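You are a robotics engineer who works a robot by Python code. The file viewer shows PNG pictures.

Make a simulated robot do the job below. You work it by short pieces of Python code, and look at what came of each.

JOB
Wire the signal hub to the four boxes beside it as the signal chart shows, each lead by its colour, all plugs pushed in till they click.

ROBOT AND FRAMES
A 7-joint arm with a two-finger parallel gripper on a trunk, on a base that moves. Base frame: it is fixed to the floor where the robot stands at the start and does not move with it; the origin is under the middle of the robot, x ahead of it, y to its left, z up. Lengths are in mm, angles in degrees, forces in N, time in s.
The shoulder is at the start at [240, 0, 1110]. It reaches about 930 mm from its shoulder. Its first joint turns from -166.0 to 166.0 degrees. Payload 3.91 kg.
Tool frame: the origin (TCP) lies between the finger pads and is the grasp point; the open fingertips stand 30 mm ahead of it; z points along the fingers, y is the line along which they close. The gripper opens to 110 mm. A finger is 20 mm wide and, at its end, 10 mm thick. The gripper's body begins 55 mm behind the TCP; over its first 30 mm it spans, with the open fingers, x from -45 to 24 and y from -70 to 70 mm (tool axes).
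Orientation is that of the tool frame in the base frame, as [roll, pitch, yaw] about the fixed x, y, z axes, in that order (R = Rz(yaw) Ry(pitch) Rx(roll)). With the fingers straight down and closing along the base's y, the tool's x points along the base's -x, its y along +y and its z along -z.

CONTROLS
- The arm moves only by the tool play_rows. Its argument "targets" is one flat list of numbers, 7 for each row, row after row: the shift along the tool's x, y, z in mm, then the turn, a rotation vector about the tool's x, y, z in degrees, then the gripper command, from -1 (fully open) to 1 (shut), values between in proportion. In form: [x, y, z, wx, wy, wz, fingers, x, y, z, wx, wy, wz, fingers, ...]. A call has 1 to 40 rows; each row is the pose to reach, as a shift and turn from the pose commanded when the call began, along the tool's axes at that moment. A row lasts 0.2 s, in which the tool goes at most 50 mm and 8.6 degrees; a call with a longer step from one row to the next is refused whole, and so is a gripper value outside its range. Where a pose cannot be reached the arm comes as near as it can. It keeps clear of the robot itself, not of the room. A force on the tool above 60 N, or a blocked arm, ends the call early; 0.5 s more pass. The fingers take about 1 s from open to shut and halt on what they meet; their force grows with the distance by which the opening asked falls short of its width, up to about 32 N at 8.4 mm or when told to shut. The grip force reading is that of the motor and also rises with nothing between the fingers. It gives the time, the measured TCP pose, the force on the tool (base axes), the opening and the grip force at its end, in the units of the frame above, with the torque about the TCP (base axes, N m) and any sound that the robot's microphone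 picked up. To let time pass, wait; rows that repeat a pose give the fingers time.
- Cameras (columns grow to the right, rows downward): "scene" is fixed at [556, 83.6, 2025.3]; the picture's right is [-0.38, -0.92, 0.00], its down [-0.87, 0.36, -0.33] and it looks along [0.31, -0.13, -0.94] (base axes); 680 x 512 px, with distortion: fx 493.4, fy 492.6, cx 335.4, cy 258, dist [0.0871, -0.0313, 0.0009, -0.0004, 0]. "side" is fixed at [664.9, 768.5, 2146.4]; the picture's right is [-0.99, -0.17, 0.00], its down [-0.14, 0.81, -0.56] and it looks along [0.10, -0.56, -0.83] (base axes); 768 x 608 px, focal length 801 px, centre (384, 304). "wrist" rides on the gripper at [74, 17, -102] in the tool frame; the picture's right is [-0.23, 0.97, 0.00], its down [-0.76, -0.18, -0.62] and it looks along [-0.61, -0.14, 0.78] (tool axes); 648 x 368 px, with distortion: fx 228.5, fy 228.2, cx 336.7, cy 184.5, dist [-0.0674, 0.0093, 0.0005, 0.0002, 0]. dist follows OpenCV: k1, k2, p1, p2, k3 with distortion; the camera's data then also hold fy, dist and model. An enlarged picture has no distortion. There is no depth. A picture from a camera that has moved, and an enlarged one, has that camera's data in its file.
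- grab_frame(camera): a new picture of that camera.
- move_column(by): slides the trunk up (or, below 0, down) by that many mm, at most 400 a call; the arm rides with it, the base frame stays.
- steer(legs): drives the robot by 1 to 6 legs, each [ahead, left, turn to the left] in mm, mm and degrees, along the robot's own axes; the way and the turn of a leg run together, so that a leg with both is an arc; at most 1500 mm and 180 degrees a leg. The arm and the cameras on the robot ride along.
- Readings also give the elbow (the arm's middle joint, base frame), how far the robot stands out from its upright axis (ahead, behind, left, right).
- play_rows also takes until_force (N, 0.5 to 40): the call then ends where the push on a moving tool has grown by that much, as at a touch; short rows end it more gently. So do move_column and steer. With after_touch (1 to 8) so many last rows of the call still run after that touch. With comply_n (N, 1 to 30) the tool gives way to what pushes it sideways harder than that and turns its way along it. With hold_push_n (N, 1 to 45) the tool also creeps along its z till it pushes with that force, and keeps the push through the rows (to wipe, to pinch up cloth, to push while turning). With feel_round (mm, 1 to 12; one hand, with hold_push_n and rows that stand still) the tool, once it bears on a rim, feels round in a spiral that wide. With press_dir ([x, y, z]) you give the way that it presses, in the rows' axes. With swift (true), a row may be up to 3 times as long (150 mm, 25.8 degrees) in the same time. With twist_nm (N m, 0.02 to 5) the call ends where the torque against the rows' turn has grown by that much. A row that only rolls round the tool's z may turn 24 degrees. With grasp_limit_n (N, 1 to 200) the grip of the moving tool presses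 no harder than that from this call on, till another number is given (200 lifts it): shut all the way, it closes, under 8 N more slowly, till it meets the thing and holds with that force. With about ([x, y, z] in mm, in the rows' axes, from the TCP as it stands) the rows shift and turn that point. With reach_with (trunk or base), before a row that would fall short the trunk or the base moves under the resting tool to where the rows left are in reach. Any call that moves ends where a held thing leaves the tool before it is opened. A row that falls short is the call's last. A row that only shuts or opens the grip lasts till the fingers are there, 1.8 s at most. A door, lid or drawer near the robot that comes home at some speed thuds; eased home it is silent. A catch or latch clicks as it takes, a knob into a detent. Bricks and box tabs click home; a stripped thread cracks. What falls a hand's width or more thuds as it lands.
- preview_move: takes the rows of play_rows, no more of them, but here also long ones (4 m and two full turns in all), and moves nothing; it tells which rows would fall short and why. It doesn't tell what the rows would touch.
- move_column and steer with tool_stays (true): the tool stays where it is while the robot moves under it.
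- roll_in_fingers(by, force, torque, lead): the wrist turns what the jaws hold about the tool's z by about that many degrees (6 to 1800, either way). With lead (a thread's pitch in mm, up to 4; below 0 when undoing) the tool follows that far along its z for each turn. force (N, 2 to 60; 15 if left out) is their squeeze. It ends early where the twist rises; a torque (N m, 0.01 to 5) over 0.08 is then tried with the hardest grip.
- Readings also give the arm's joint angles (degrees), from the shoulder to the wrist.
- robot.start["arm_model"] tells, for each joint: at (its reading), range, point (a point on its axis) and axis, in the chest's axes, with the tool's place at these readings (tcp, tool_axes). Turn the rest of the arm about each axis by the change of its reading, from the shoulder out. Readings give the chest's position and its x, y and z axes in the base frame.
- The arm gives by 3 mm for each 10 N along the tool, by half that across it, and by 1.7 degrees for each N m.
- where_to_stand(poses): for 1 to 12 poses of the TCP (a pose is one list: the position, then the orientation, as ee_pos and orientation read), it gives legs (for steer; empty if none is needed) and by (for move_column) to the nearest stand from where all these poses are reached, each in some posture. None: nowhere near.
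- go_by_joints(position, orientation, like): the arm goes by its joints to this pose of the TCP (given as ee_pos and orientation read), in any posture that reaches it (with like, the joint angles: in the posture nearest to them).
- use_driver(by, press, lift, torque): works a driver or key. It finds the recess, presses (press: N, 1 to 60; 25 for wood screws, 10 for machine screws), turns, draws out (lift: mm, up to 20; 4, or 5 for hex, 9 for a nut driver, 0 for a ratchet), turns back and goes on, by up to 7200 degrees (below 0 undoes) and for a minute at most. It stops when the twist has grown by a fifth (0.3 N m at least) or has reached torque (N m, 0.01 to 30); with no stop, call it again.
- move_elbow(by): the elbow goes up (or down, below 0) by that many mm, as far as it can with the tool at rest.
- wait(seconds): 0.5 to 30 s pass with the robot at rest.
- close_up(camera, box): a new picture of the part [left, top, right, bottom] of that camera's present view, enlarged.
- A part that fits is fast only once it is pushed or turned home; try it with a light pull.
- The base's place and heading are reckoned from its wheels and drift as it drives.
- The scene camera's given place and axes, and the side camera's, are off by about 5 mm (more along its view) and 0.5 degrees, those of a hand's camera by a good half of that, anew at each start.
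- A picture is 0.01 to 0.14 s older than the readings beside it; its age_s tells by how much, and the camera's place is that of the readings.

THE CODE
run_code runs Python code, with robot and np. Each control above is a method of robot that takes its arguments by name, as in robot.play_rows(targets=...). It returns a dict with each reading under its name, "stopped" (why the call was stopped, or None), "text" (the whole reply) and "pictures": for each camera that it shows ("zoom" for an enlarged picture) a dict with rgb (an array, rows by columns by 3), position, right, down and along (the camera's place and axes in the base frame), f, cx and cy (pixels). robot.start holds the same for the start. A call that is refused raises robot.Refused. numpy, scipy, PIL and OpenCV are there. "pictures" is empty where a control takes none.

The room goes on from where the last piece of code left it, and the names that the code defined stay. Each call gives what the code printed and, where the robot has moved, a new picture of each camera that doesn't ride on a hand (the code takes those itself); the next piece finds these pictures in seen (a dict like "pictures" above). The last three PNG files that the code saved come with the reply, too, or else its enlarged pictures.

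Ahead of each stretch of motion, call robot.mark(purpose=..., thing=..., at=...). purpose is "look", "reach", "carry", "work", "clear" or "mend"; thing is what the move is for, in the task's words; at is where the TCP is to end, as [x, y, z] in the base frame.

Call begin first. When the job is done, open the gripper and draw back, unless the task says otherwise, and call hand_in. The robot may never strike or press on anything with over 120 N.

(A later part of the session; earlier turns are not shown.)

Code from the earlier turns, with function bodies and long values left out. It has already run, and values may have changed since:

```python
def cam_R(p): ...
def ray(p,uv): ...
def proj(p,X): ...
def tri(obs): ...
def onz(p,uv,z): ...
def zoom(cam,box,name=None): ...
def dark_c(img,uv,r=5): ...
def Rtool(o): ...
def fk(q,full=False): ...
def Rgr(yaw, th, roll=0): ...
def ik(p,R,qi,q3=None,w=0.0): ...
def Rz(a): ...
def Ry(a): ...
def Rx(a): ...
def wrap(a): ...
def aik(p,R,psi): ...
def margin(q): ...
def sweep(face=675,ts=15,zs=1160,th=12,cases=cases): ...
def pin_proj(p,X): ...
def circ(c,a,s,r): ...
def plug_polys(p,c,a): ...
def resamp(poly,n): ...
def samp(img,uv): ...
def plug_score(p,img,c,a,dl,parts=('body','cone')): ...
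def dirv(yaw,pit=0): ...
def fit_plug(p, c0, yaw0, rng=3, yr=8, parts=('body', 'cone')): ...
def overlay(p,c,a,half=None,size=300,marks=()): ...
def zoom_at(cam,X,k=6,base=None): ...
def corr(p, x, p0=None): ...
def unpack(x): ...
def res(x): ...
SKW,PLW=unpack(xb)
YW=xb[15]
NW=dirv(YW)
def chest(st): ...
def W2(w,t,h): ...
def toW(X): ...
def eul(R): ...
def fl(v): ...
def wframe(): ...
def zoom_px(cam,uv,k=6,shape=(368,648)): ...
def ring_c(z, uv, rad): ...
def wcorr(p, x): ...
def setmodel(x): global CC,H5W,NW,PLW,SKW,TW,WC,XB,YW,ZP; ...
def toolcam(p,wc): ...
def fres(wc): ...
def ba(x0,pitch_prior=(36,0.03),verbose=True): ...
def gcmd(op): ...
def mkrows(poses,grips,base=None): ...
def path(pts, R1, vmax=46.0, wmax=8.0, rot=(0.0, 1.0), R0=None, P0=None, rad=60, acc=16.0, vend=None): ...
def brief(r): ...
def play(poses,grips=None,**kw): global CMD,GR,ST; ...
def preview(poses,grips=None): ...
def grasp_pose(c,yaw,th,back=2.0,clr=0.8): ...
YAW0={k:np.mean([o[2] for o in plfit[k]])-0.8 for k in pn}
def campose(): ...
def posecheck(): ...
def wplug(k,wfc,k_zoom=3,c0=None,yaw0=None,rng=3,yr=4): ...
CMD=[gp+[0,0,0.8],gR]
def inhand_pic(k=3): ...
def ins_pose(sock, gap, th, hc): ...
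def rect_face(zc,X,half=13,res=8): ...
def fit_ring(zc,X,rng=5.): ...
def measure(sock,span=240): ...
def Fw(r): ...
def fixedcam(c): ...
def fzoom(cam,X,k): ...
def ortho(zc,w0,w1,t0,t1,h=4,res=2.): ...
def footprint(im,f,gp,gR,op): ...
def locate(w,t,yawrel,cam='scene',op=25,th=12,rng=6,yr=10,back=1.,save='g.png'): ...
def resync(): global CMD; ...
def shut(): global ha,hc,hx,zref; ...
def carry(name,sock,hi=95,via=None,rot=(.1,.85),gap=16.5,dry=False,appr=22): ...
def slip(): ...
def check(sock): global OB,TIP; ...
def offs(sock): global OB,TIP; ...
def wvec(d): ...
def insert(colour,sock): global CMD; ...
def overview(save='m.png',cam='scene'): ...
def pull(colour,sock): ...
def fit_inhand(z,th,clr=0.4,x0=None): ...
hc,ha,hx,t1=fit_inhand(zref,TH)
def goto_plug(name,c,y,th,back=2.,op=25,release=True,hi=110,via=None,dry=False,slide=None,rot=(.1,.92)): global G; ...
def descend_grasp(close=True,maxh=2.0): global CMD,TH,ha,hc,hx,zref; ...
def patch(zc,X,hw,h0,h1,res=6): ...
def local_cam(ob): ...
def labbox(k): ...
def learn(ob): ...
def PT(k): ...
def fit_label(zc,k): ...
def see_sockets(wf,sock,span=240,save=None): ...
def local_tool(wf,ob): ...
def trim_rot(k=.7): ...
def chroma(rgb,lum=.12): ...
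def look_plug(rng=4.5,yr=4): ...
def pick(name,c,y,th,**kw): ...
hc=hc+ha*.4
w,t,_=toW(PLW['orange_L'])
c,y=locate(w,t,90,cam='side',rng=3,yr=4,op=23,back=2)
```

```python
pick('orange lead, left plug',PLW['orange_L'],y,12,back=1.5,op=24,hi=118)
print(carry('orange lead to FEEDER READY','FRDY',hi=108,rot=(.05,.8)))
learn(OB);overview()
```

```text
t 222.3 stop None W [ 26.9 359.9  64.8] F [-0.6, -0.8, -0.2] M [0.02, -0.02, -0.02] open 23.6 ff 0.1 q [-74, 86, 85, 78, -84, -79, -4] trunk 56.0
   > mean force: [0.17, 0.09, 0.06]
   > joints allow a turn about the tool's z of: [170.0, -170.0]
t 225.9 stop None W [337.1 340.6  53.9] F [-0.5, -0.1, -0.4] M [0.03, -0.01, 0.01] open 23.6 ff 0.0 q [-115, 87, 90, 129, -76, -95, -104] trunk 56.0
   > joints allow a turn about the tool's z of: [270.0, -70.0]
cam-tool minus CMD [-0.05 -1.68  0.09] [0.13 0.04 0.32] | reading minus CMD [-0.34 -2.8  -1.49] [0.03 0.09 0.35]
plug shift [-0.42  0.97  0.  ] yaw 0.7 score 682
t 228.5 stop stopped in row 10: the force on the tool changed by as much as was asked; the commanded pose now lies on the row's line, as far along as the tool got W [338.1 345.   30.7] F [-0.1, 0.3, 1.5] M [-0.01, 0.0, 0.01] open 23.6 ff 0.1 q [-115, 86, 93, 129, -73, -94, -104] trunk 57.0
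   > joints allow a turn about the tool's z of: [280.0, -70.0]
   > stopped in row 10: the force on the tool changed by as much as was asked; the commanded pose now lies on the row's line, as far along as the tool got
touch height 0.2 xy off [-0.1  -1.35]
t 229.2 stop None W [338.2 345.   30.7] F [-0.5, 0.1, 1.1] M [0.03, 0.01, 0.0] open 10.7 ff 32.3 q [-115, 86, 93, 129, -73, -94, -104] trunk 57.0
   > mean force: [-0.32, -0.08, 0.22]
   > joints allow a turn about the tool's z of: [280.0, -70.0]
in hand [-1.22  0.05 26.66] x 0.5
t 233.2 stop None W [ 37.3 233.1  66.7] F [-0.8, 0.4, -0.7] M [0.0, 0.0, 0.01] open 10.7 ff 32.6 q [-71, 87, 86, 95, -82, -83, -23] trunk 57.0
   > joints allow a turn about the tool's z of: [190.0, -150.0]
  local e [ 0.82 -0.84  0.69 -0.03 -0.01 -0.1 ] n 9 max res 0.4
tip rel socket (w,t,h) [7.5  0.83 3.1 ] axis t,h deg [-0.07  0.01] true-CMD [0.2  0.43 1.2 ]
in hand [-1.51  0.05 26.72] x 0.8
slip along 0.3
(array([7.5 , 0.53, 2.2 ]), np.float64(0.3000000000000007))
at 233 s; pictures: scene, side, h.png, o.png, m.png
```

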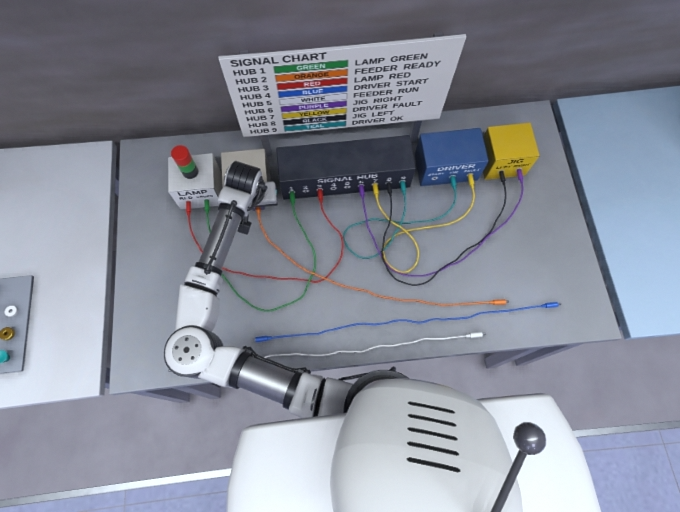

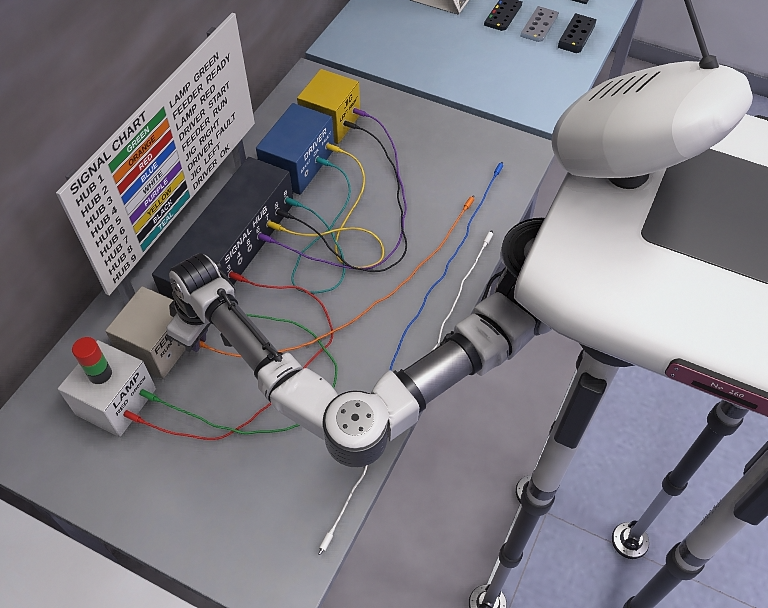

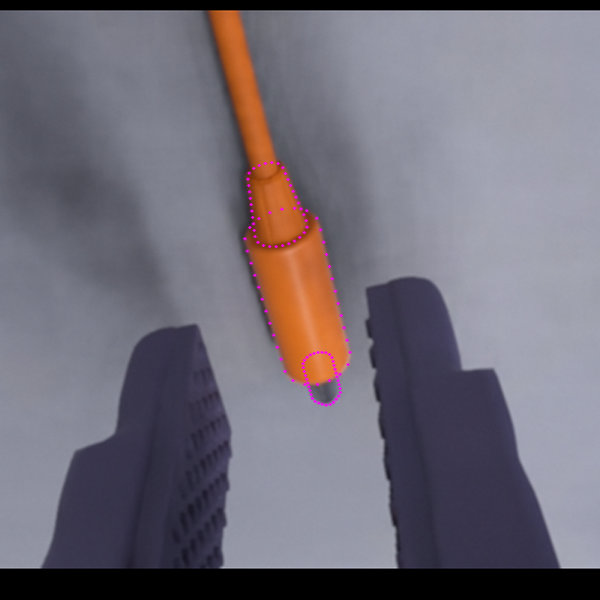

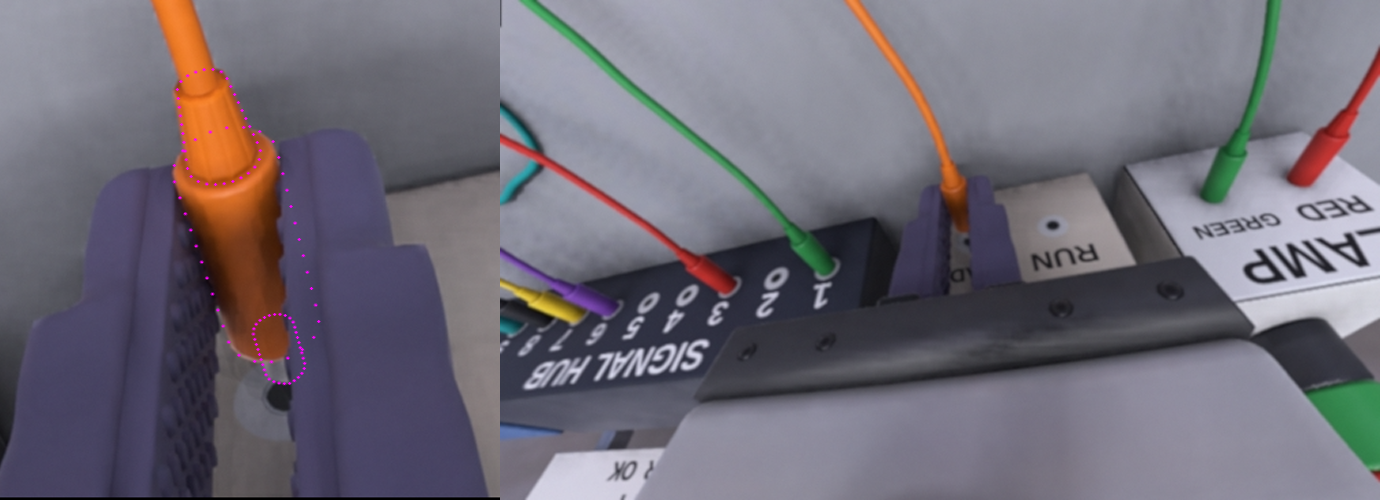

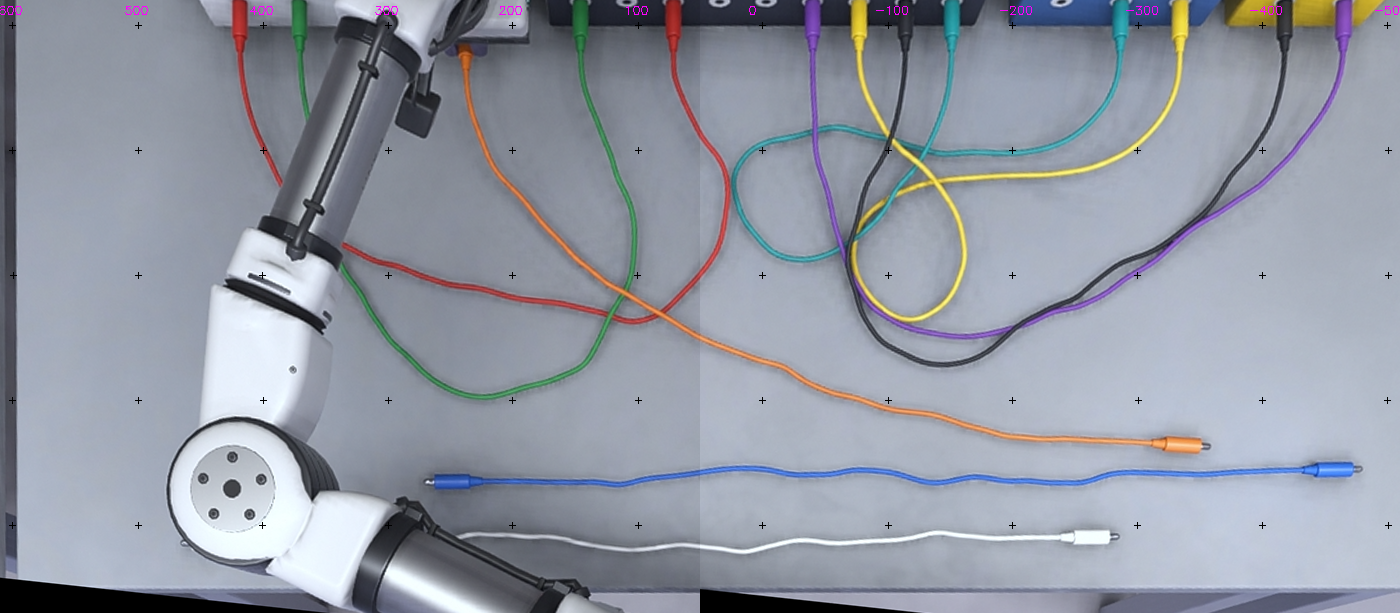

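```python
print(insert('orange','FRDY'));learn(OB)
c,y=locate(336,-330,-93,rng=9,yr=4,op=19,back=2)
```

```text
t 234.1 stop None W [ 31.9 232.   64.3] F [-0.1, -1.1, -0.4] M [0.0, 0.02, -0.02] open 10.7 ff 31.8 q [-70, 87, 86, 93, -82, -83, -23] trunk 57.0
   > joints allow a turn about the tool's z of: [190.0, -150.0]
  local e [ 0.84 -1.34 -1.53 -0.03 -0.03  0.  ] n 9 max res 0.3
tip rel socket (w,t,h) [ 1.38 -0.18  0.77] axis t,h deg [-0.1   0.11] true-CMD [-0.77  0.    1.02]
at mouth [ 1.38 -0.48 -0.13]
t 236.2 stop None W [ 21.6 233.8  65.6] F [-12.3, 4.5, 1.5] M [0.11, 0.23, 0.01] open 10.7 ff 31.9 q [-68, 87, 87, 90, -83, -83, -22] trunk 57.0
   > joints allow a turn about the tool's z of: [190.0, -150.0]
   > heard: snap
  local e [ 0.4   0.16 -0.17  0.01 -0.01  0.02] n 9 max res 0.2
tip rel socket (w,t,h) [-8.37  0.23  1.06] axis t,h deg [ 0.05 -0.62] true-CMD [ 3.13 -0.08  1.58]
pushed [-8.37 -0.07  0.16] [-13.08   0.69   1.5 ] snap True
t 237.7 stop stopped in row 5: the force on the tool changed by as much as was asked; the commanded pose now lies on the row's line, as far along as the tool got W [ 21.9 233.7  65.3] F [1.8, 2.1, -0.3] M [0.04, -0.02, 0.05] open 10.7 ff 31.6 q [-69, 87, 87, 91, -82, -82, -23] trunk 57.0
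   > joints allow a turn about the tool's z of: [190.0, -150.0]
   > stopped in row 5: the force on the tool changed by as much as was asked; the commanded pose now lies on the row's line, as far along as the tool got
  local e [ 0.69 -0.75 -0.98 -0.    0.01  0.04] n 9 max res 0.2
tip rel socket (w,t,h) [-8.28  0.21  1.14] axis t,h deg [0.06 0.06] true-CMD [-0.27 -1.47  0.7 ]
after pull [-8.28 -0.09  0.24] [ 1.1   2.54 -0.3 ] held True
True
plug at w,t 336.3 -331.3 yaw rel -94.9 score 830
at 238 s; pictures: scene, side, g.png
```

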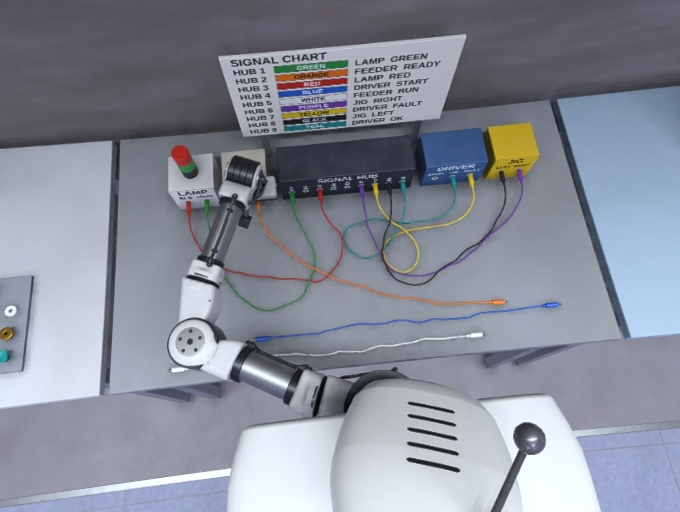

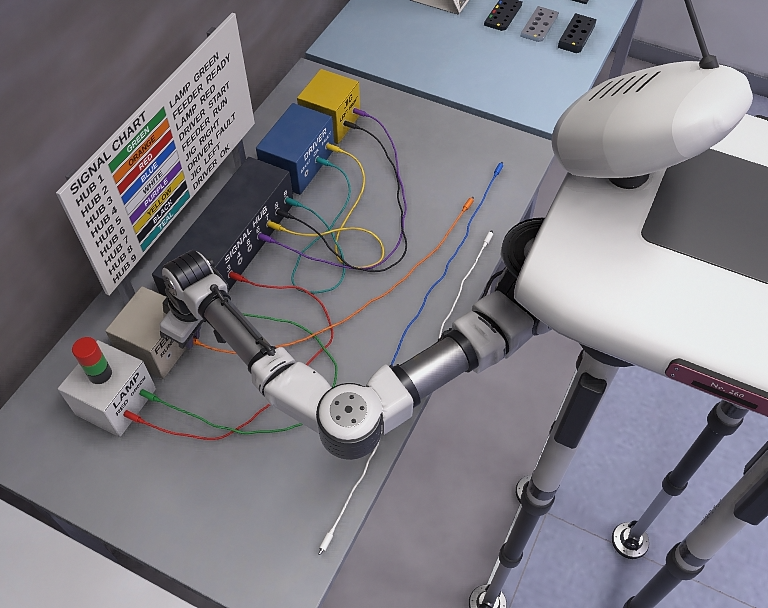

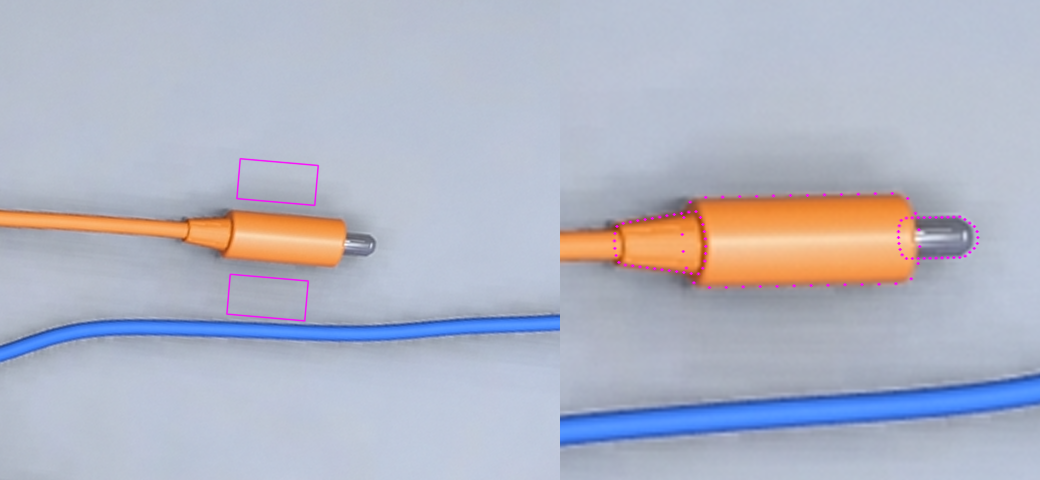

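```python
goto_plug('orange lead, second plug',c,y,12,back=2.,op=20,hi=125)
CMD[0][2]+=G['dz']*.8;trim_rot()
assert G['score']>430 and abs(G['y1']-G['y'])<3
G['c1']=G['c1']+NW*1.4
assert descend_grasp()
print(carry('orange lead to HUB 2','H2',hi=115,via=[W2(250,-130,130)],rot=(.05,.7),appr=15))
learn(OB);overview()
```

```text
t 238.4 stop None W [ 21.2 231.3  63.8] F [-0.2, 0.0, 0.0] M [0.02, -0.02, 0.0] open 24.6 ff 0.0 q [-69, 87, 87, 92, -82, -82, -23] trunk 57.0
   > mean force: [0.58, 1.01, 0.68]
   > joints allow a turn about the tool's z of: [190.0, -150.0]
t 242.6 stop None W [ 339.4 -325.7   54.3] F [0.4, 0.2, 0.0] M [-0.04, -0.03, -0.03] open 20.5 ff 0.0 q [-13, 89, 90, 128, -85, -79, -20] trunk 57.0
   > joints allow a turn about the tool's z of: [190.0, -150.0]
cam-tool minus CMD [-3.8  -1.77 -1.15] [-0.16  0.1  -0.2 ] | reading minus CMD [-4.31 -1.33 -1.09] [-0.   -0.   -0.27]
plug shift [ 0.75 -1.51  0.  ] yaw 0.2 score 648
t 245.0 stop stopped in row 9: the force on the tool changed by as much as was asked; the commanded pose now lies on the row's line, as far along as the tool got W [ 330.7 -321.6   30.8] F [-0.6, -0.7, 0.2] M [0.01, 0.01, 0.0] open 20.5 ff 0.1 q [-14, 87, 94, 127, -82, -78, -19] trunk 55.0
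   > joints allow a turn about the tool's z of: [190.0, -160.0]
   > stopped in row 9: the force on the tool changed by as much as was asked; the commanded pose now lies on the row's line, as far along as the tool got
touch height 0.12 xy off [-1.05  0.08]
t 245.8 stop None W [ 330.7 -321.6   30.8] F [0.0, 0.5, 0.2] M [0.01, 0.0, -0.02] open 10.4 ff 31.8 q [-14, 88, 94, 127, -82, -78, -19] trunk 55.0
   > mean force: [0.08, -0.18, 0.2]
   > joints allow a turn about the tool's z of: [190.0, -160.0]
in hand [-4.16  0.05 27.28] x 3.5
t 250.4 stop None W [ 40.8 109.1  67.9] F [-0.1, -0.4, -0.6] M [0.01, 0.01, -0.02] open 10.4 ff 31.9 q [-63, 89, 88, 104, -82, -83, -41] trunk 55.0
   > joints allow a turn about the tool's z of: [210.0, -140.0]
  local e [-0.67 -1.01  0.25 -0.03 -0.02  0.03] n 11 max res 0.4
tip rel socket (w,t,h) [7.68 0.3  3.41] axis t,h deg [-0.24  0.04] true-CMD [ 0.4  -0.05  1.48]
in hand [-4.64  0.05 27.39] x 4.0
slip along 0.5
(array([ 7.68, -0.  ,  2.51]), np.float64(0.5))
at 250 s; pictures: scene, side, h.png, o.png, m.png
```

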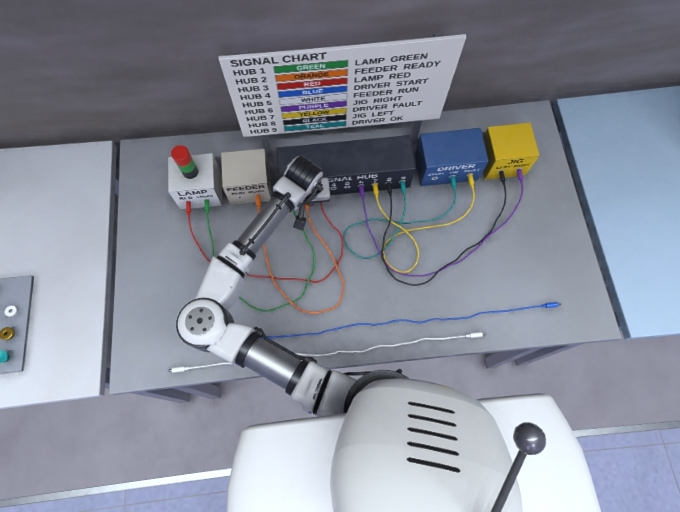

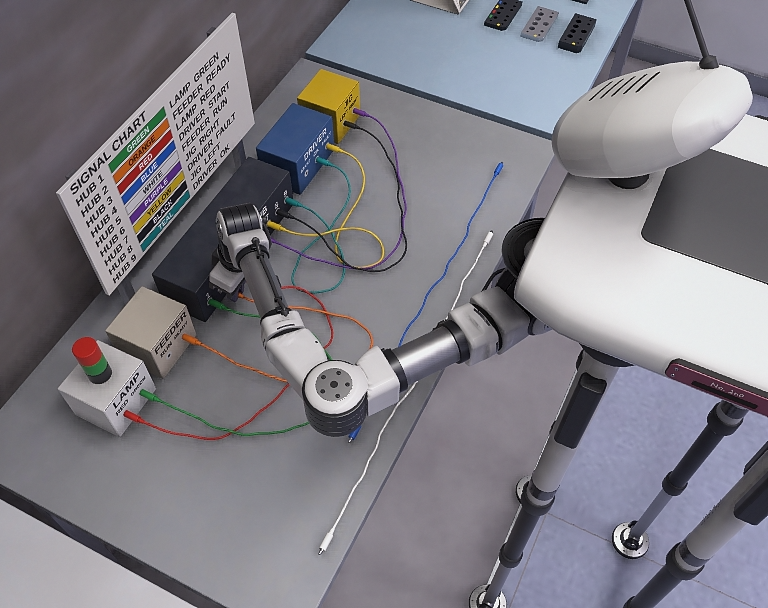

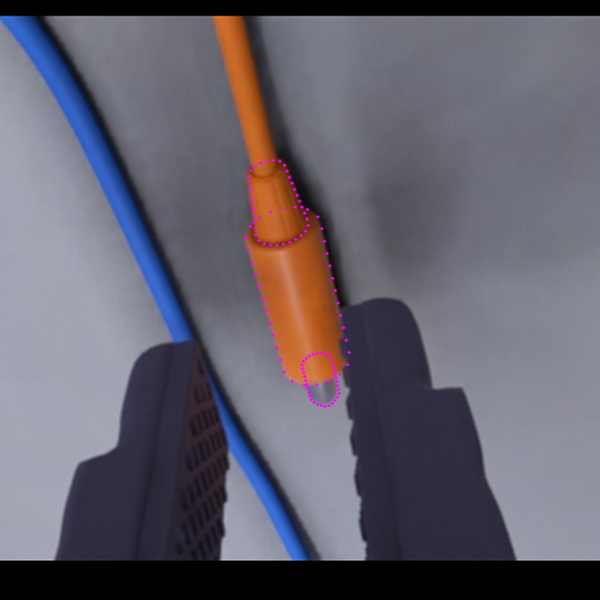

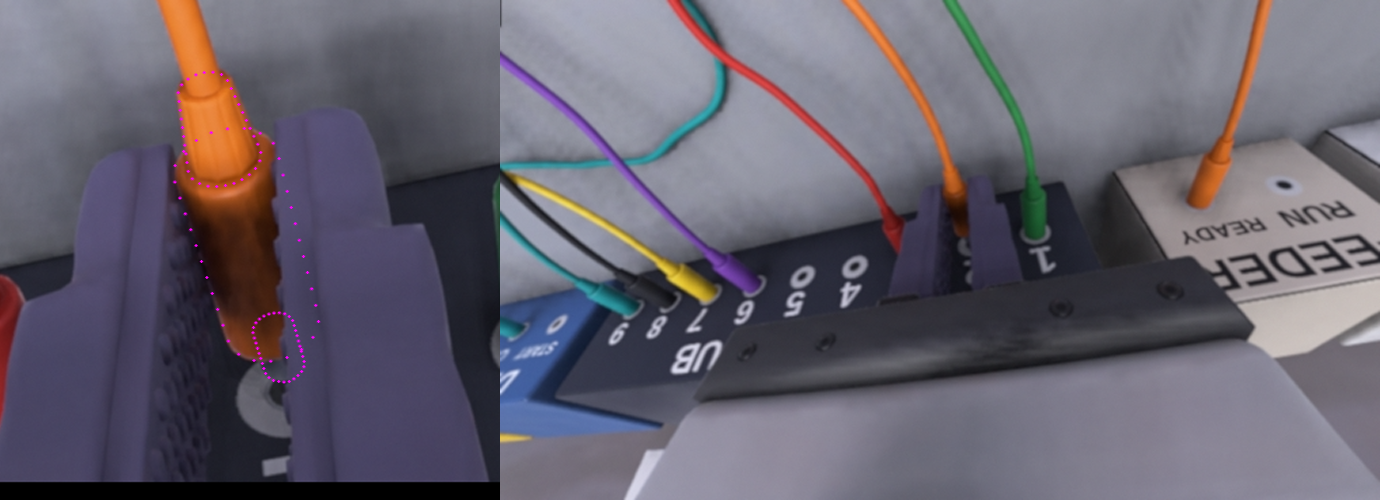

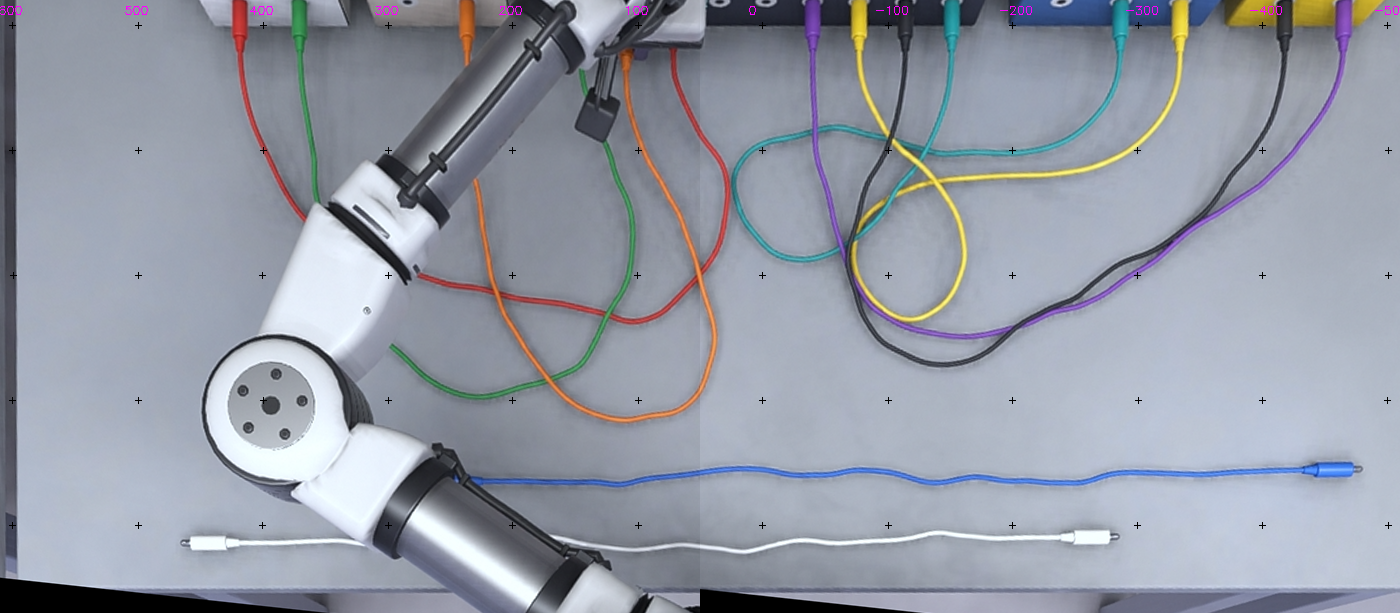

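```python
print(insert('orange','H2'));learn(OB)
c=PLW['blue_L'];y=YAW0['blue_L'];print(toW(c),y-YW)
goto_plug('blue lead, left plug',c,y,6,back=1.5,op=24,hi=120,dry=True)
```

```text
t 251.1 stop None W [ 34.9 108.2  64.1] F [0.0, -0.1, 0.0] M [-0.01, 0.03, 0.01] open 10.4 ff 31.7 q [-62, 89, 88, 103, -81, -83, -41] trunk 55.0
   > joints allow a turn about the tool's z of: [210.0, -140.0]
  local e [ 0.08 -0.33  1.32 -0.   -0.    0.01] n 11 max res 0.4
tip rel socket (w,t,h) [2.61 0.29 0.59] axis t,h deg [-0.15 -0.01] true-CMD [ 0.59 -0.11  1.2 ]
at mouth [ 2.61 -0.01 -0.31]
t 253.1 stop None W [ 24.8 107.7  66. ] F [-14.2, 4.1, -0.2] M [0.09, 0.33, 0.02] open 10.4 ff 32.4 q [-60, 89, 88, 100, -82, -84, -39] trunk 55.0
   > joints allow a turn about the tool's z of: [210.0, -140.0]
   > heard: snap
  local e [-0.03 -0.63  0.23 -0.01 -0.07  0.07] n 11 max res 0.4
tip rel socket (w,t,h) [-8.48  0.28  0.89] axis t,h deg [-0.29 -0.67] true-CMD [ 4.4  -0.05  1.63]
pushed [-8.48 -0.02 -0.01] [-14.78  -0.25  -0.2 ] snap True
t 255.0 stop stopped in row 7: the force on the tool changed by as much as was asked; the commanded pose now lies on the row's line, as far along as the tool got W [ 25.3 107.6  65.5] F [0.2, -0.5, 0.8] M [-0.03, -0.02, 0.01] open 10.4 ff 31.7 q [-61, 89, 88, 100, -81, -83, -40] trunk 57.0
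   > joints allow a turn about the tool's z of: [210.0, -140.0]
   > stopped in row 7: the force on the tool changed by as much as was asked; the commanded pose now lies on the row's line, as far along as the tool got
  local e [-0.42 -0.02  1.02  0.01  0.05 -0.04] n 11 max res 0.4
tip rel socket (w,t,h) [-8.45  0.24  0.92] axis t,h deg [-0.13  0.1 ] true-CMD [-0.74  0.55  0.26]
after pull [-8.45 -0.06  0.02] [ 0.34 -0.42  0.8 ] held True
True
[365.74 246.89   6.  ] 90.54809205647919
16 [[26, 108, 71], [30, 109, 87], [47, 114, 108], [76, 125, 118], [106, 137, 120], [137, 150, 120], [167, 162, 120], [198, 174, 120], [228, 187, 120], [259, 199, 120], [289, 211, 120], [319, 223, 114], [345, 234, 98], [359, 240, 76], [364, 242, 60], [366, 242, 55]]
every row is in reach
at 255 s; pictures: scene, side, 829_zoom.png, 830_zoom.png, 831_zoom.png
```

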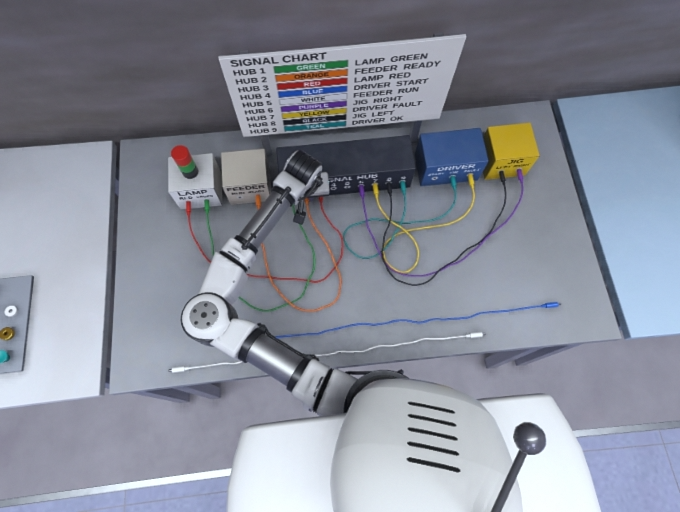

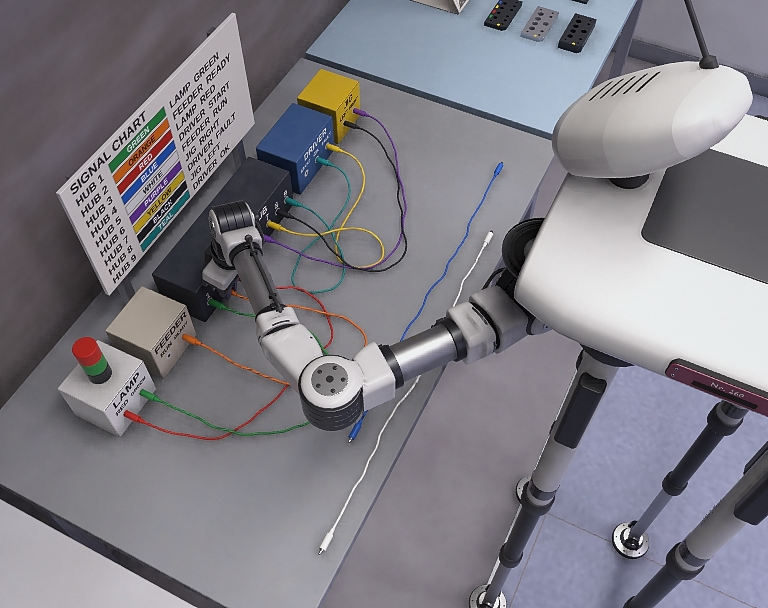

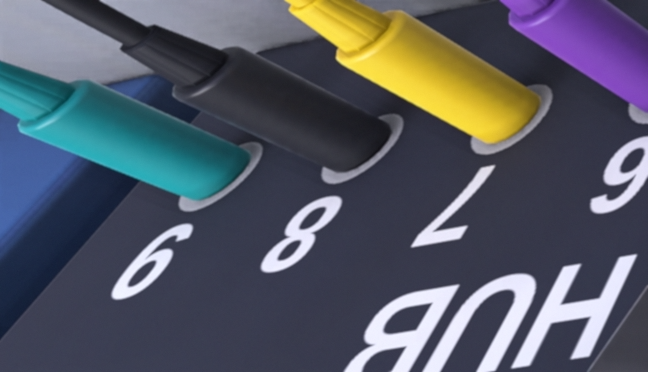

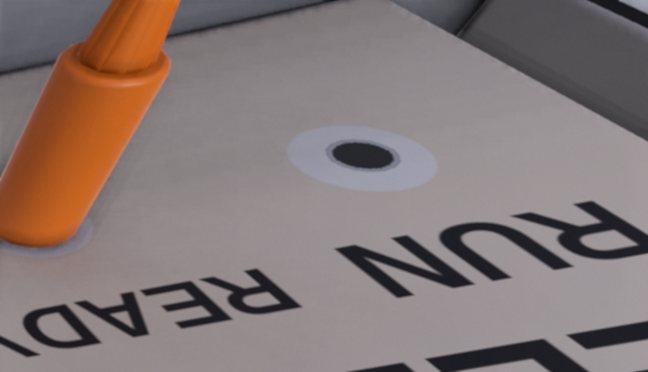

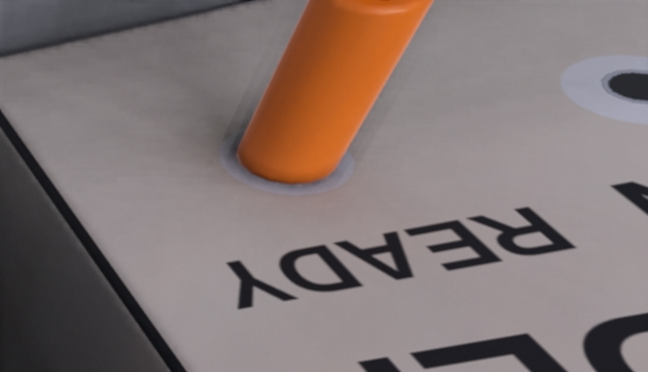

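```python
pick('blue lead, left plug',c,y,6,back=2.,op=24,hi=120)
print(carry('blue lead to HUB 4','H4',hi=115,rot=(.05,.75),appr=15))
learn(OB);overview()
```

```text
t 255.8 stop None W [ 25.2 107.8  65.5] F [-0.3, 0.1, -0.2] M [-0.01, 0.0, -0.02] open 24.6 ff 0.2 q [-61, 88, 88, 100, -81, -83, -40] trunk 57.0
   > mean force: [0.22, -0.27, -0.23]
   > joints allow a turn about the tool's z of: [210.0, -140.0]
t 259.4 stop None W [366.5 240.9  54.7] F [0.1, 0.3, -0.1] M [0.03, 0.02, -0.02] open 24.6 ff 0.1 q [-117, 86, 90, 143, -82, -96, -117] trunk 57.0
   > joints allow a turn about the tool's z of: [290.0, -60.0]
cam-tool minus CMD [0.83 0.94 1.17] [ 0.29 -0.33  0.06] | reading minus CMD [-1.   -0.61 -0.14] [ 0.14 -0.25  0.11]
plug shift [1.83 2.04 0.  ] yaw 0.3 score 631
t 261.8 stop stopped in row 9: the force on the tool changed by as much as was asked; the commanded pose now lies on the row's line, as far along as the tool got W [366.  242.7  30.5] F [-0.4, 0.2, 0.8] M [-0.04, -0.01, -0.01] open 24.6 ff 0.1 q [-117, 84, 95, 143, -77, -94, -116] trunk 50.0
   > joints allow a turn about the tool's z of: [290.0, -60.0]
   > stopped in row 9: the force on the tool changed by as much as was asked; the commanded pose now lies on the row's line, as far along as the tool got
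touch height 0.11 xy off [-0.99  0.36]
t 262.6 stop None W [365.9 243.   30.6] F [-0.8, 1.0, 0.5] M [0.02, -0.03, 0.0] open 10.5 ff 31.7 q [-117, 84, 95, 143, -78, -94, -116] trunk 50.0
   > mean force: [-0.09, -0.08, 0.1]
   > joints allow a turn about the tool's z of: [290.0, -60.0]
in hand [-1.17  0.05 25.54] x 0.7
t 266.7 stop None W [33.  36.6 66.7] F [-0.8, -0.5, -0.8] M [0.02, 0.0, 0.01] open 10.5 ff 32.4 q [-52, 88, 87, 99, -84, -89, -47] trunk 50.0
   > joints allow a turn about the tool's z of: [210.0, -130.0]
  local e [ 0.06 -0.22 -0.64 -0.01  0.01 -0.02] n 5 max res 0.1
tip rel socket (w,t,h) [5.49 0.12 2.99] axis t,h deg [-0.07 -0.3 ] true-CMD [-1.94 -0.11  1.23]
in hand [-1.57  0.05 25.59] x 1.1
slip along 0.4
(array([ 5.49, -0.18,  2.09]), np.float64(0.40000000000000036))
at 267 s; pictures: scene, side, h.png, o.png, m.png
```

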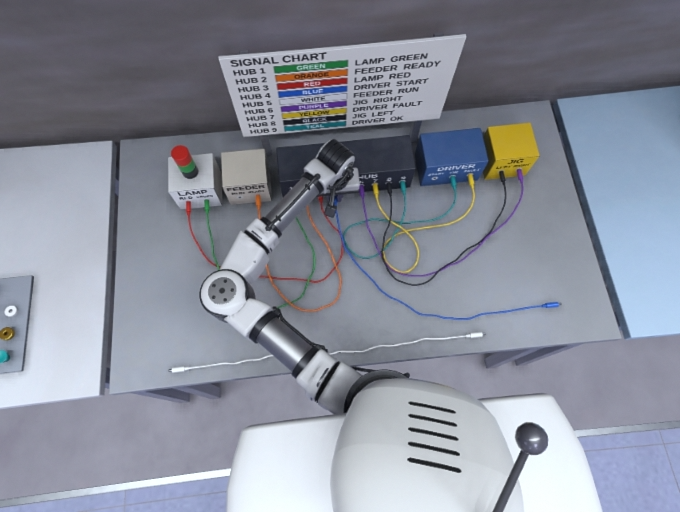

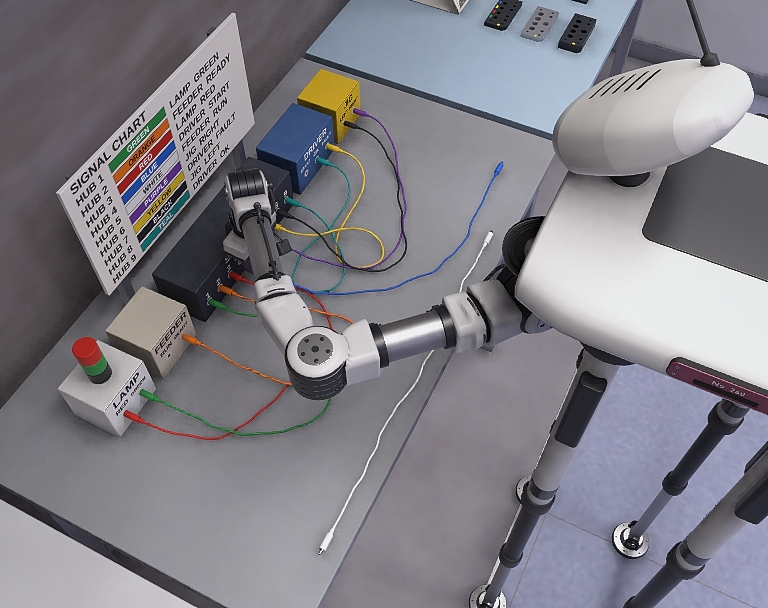

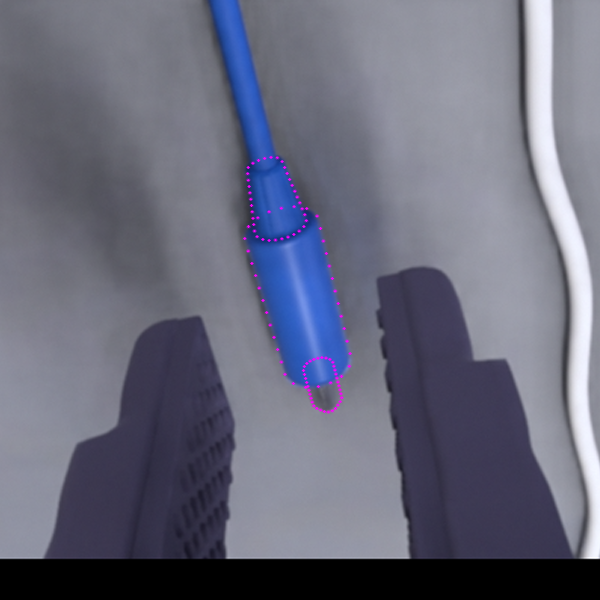

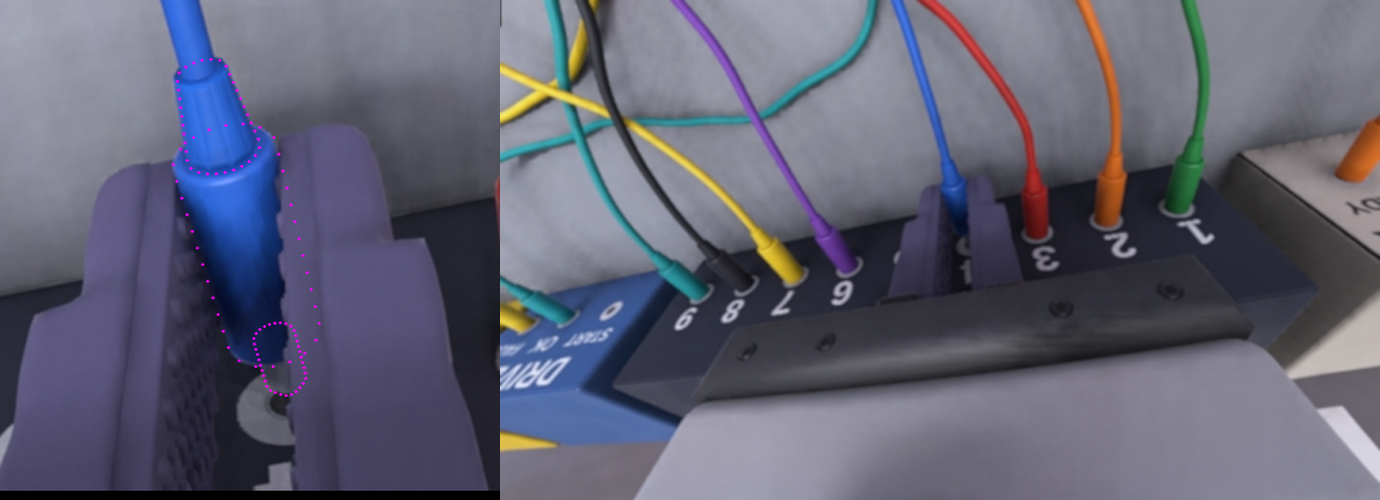

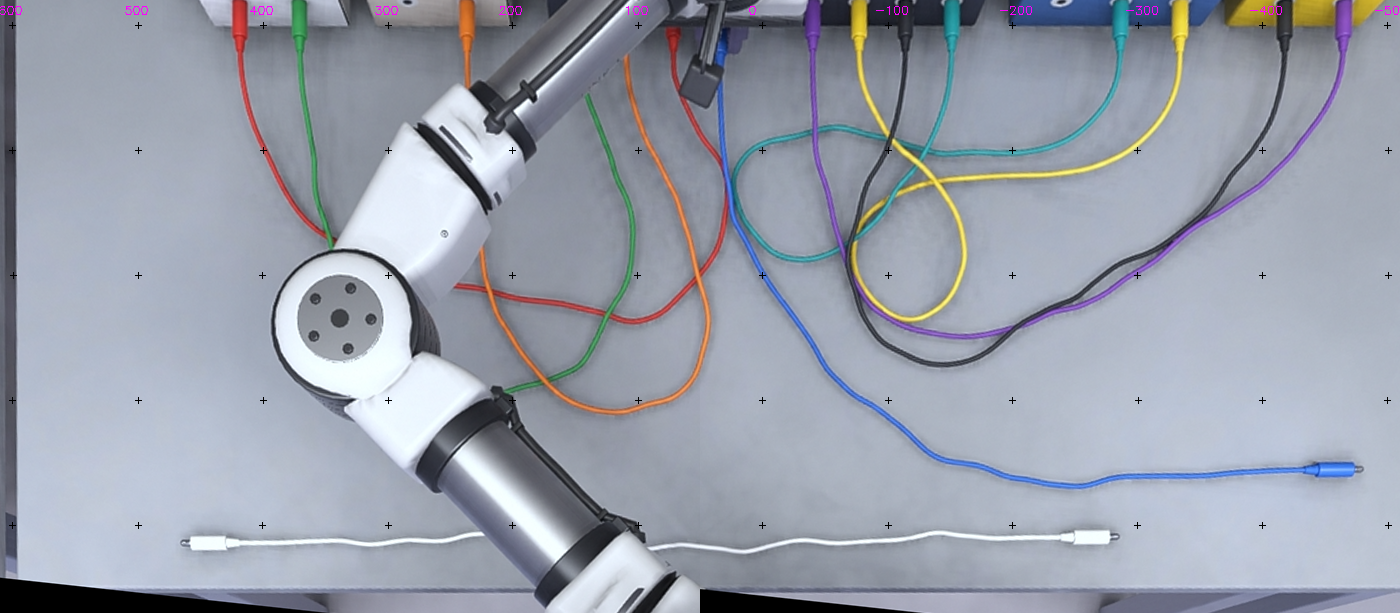

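```python
print(insert('blue','H4'));learn(OB)
c,y=locate(356,-456,-89,rng=4.5,yr=4)
```

```text
t 267.4 stop None W [29.5 37.9 63.2] F [-0.6, 0.1, 0.2] M [0.02, 0.05, 0.0] open 10.5 ff 32.1 q [-52, 88, 88, 99, -84, -89, -46] trunk 50.0
   > joints allow a turn about the tool's z of: [210.0, -130.0]
  local e [ 0.38 -0.28  0.08 -0.01  0.   -0.02] n 5 max res 0.2
tip rel socket (w,t,h) [ 3.47  0.5  -0.46] axis t,h deg [-0.08 -0.1 ] true-CMD [-0.77  0.1  -0.22]
at mouth [ 3.47  0.2  -1.36]
t 269.8 stop None W [17.7 36.2 65. ] F [-10.0, 4.2, 0.3] M [0.08, 0.17, 0.03] open 10.5 ff 32.5 q [-50, 87, 88, 95, -84, -89, -45] trunk 50.0
   > joints allow a turn about the tool's z of: [210.0, -130.0]
   > heard: snap
  local e [ 0.26 -1.28 -0.12 -0.02  0.    0.01] n 5 max res 0.1
tip rel socket (w,t,h) [-8.68  0.09  0.98] axis t,h deg [-0.03 -0.81] true-CMD [ 2.82 -0.23  0.46]
pushed [-8.68 -0.21  0.08] [-10.79   1.08   0.3 ] snap True
t 271.3 stop stopped in row 5: the force on the tool changed by as much as was asked; the commanded pose now lies on the row's line, as far along as the tool got W [17.9 36.1 64.7] F [1.7, 2.7, -0.2] M [0.06, -0.05, 0.07] open 10.5 ff 31.9 q [-50, 87, 88, 96, -83, -88, -45] trunk 47.0
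   > joints allow a turn about the tool's z of: [210.0, -130.0]
   > stopped in row 5: the force on the tool changed by as much as was asked; the commanded pose now lies on the row's line, as far along as the tool got
  local e [-0.75  0.29  1.61  0.    0.04 -0.06] n 5 max res 0.2
tip rel socket (w,t,h) [-8.66  0.1   1.03] axis t,h deg [ 0.09 -0.17] true-CMD [ 0.36 -0.08  0.76]
after pull [-8.66 -0.2   0.13] [ 0.83  3.08 -0.2 ] held True
True
plug at w,t 356.2 -456.0 yaw rel -89.7 score 801
at 271 s; pictures: scene, side, g.png
```

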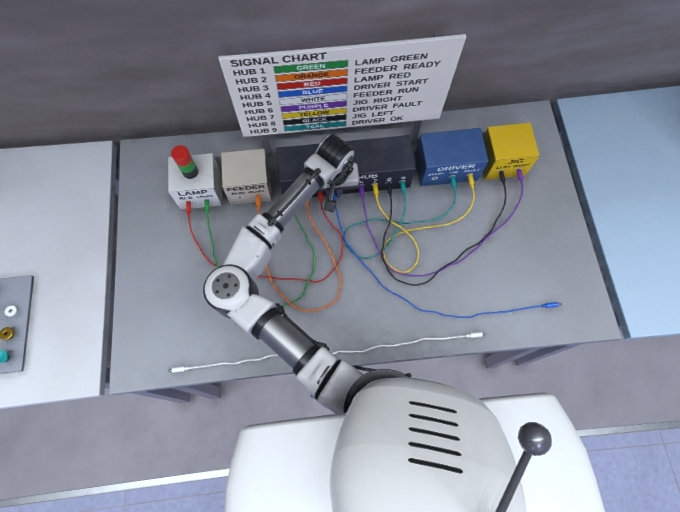

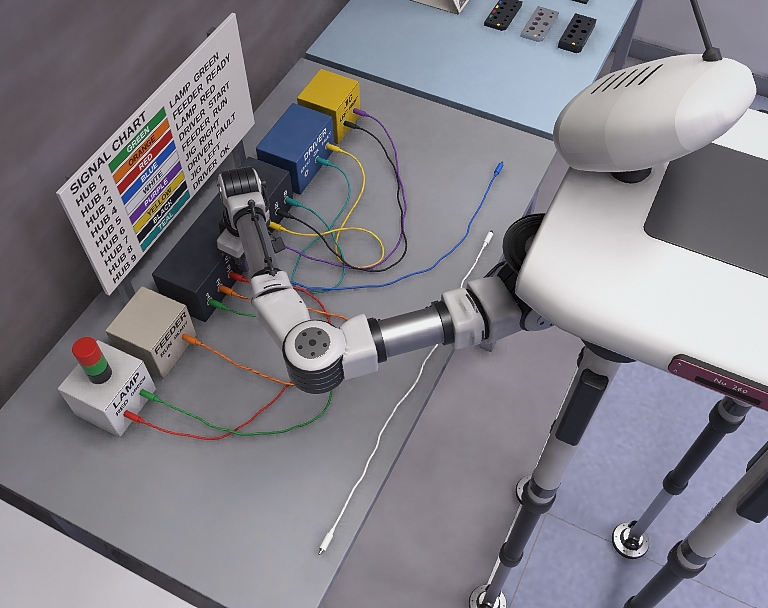

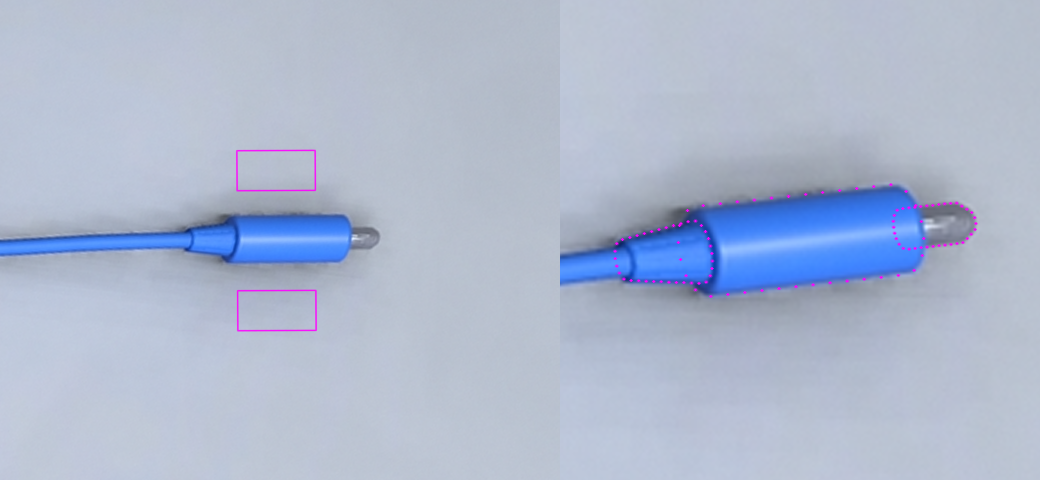

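```python
pick('blue lead, second plug',c,y,12,back=1.5,op=24,hi=125)
print(carry('blue lead to DRIVER START','DS',hi=115,rot=(.05,.8),appr=18))
learn(OB);overview()
```

```text
t 272.1 stop None W [19.1 35.4 63.6] F [1.1, -0.5, 0.3] M [-0.01, 0.0, 0.0] open 24.4 ff 0.0 q [-50, 87, 88, 96, -83, -88, -46] trunk 47.0
   > mean force: [0.48, 0.67, 0.43]
   > joints allow a turn about the tool's z of: [210.0, -130.0]
t 276.2 stop None W [ 357.1 -446.1   54.6] F [0.4, 0.4, 0.9] M [-0.01, 0.0, -0.02] open 24.4 ff 0.1 q [7, 86, 90, 110, -81, -81, -28] trunk 47.0
   > joints allow a turn about the tool's z of: [200.0, -150.0]
cam-tool minus CMD [-0.1   1.08  0.3 ] [0.01 0.26 0.19] | reading minus CMD [-0.17  2.38 -0.79] [-0.01  0.31  0.14]
plug shift [ 0.78 -1.28  0.  ] yaw 0.3 score 588
t 278.8 stop stopped in row 11: the force on the tool changed by as much as was asked; the commanded pose now lies on the row's line, as far along as the tool got W [ 354.5 -451.1   31.5] F [0.0, 0.5, 0.1] M [0.03, 0.04, 0.0] open 24.4 ff 0.1 q [8, 85, 92, 109, -79, -79, -28] trunk 47.0
   > joints allow a turn about the tool's z of: [200.0, -160.0]
   > stopped in row 11: the force on the tool changed by as much as was asked; the commanded pose now lies on the row's line, as far along as the tool got
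touch height 0.34 xy off [ 0.29 -1.21]
t 279.6 stop None W [ 354.5 -451.1   31.5] F [-0.2, 0.9, 0.6] M [0.0, -0.01, -0.01] open 11.0 ff 31.7 q [8, 85, 92, 109, -79, -79, -28] trunk 47.0
   > mean force: [-0.04, 0.14, 0.31]
   > joints allow a turn about the tool's z of: [200.0, -160.0]
in hand [ 0.15  0.05 26.37] x -0.9
t 283.4 stop None W [  37.3 -226.9   65.9] F [0.1, 0.3, 0.6] M [-0.01, 0.01, 0.03] open 11.0 ff 32.0 q [-20, 89, 89, 92, -78, -87, -72] trunk 47.0
   > joints allow a turn about the tool's z of: [240.0, -110.0]
  local e [ 0.45 -1.02 -0.45 -0.02  0.    0.02] n 5 max res 0.2
tip rel socket (w,t,h) [8.16 1.41 1.84] axis t,h deg [-0.03  0.05] true-CMD [ 0.88  1.12 -0.08]
in hand [-0.05  0.05 26.41] x -0.7
slip along 0.2
(array([8.16, 1.11, 0.94]), np.float64(0.20000000000000018))
at 283 s; pictures: scene, side, h.png, o.png, m.png
```

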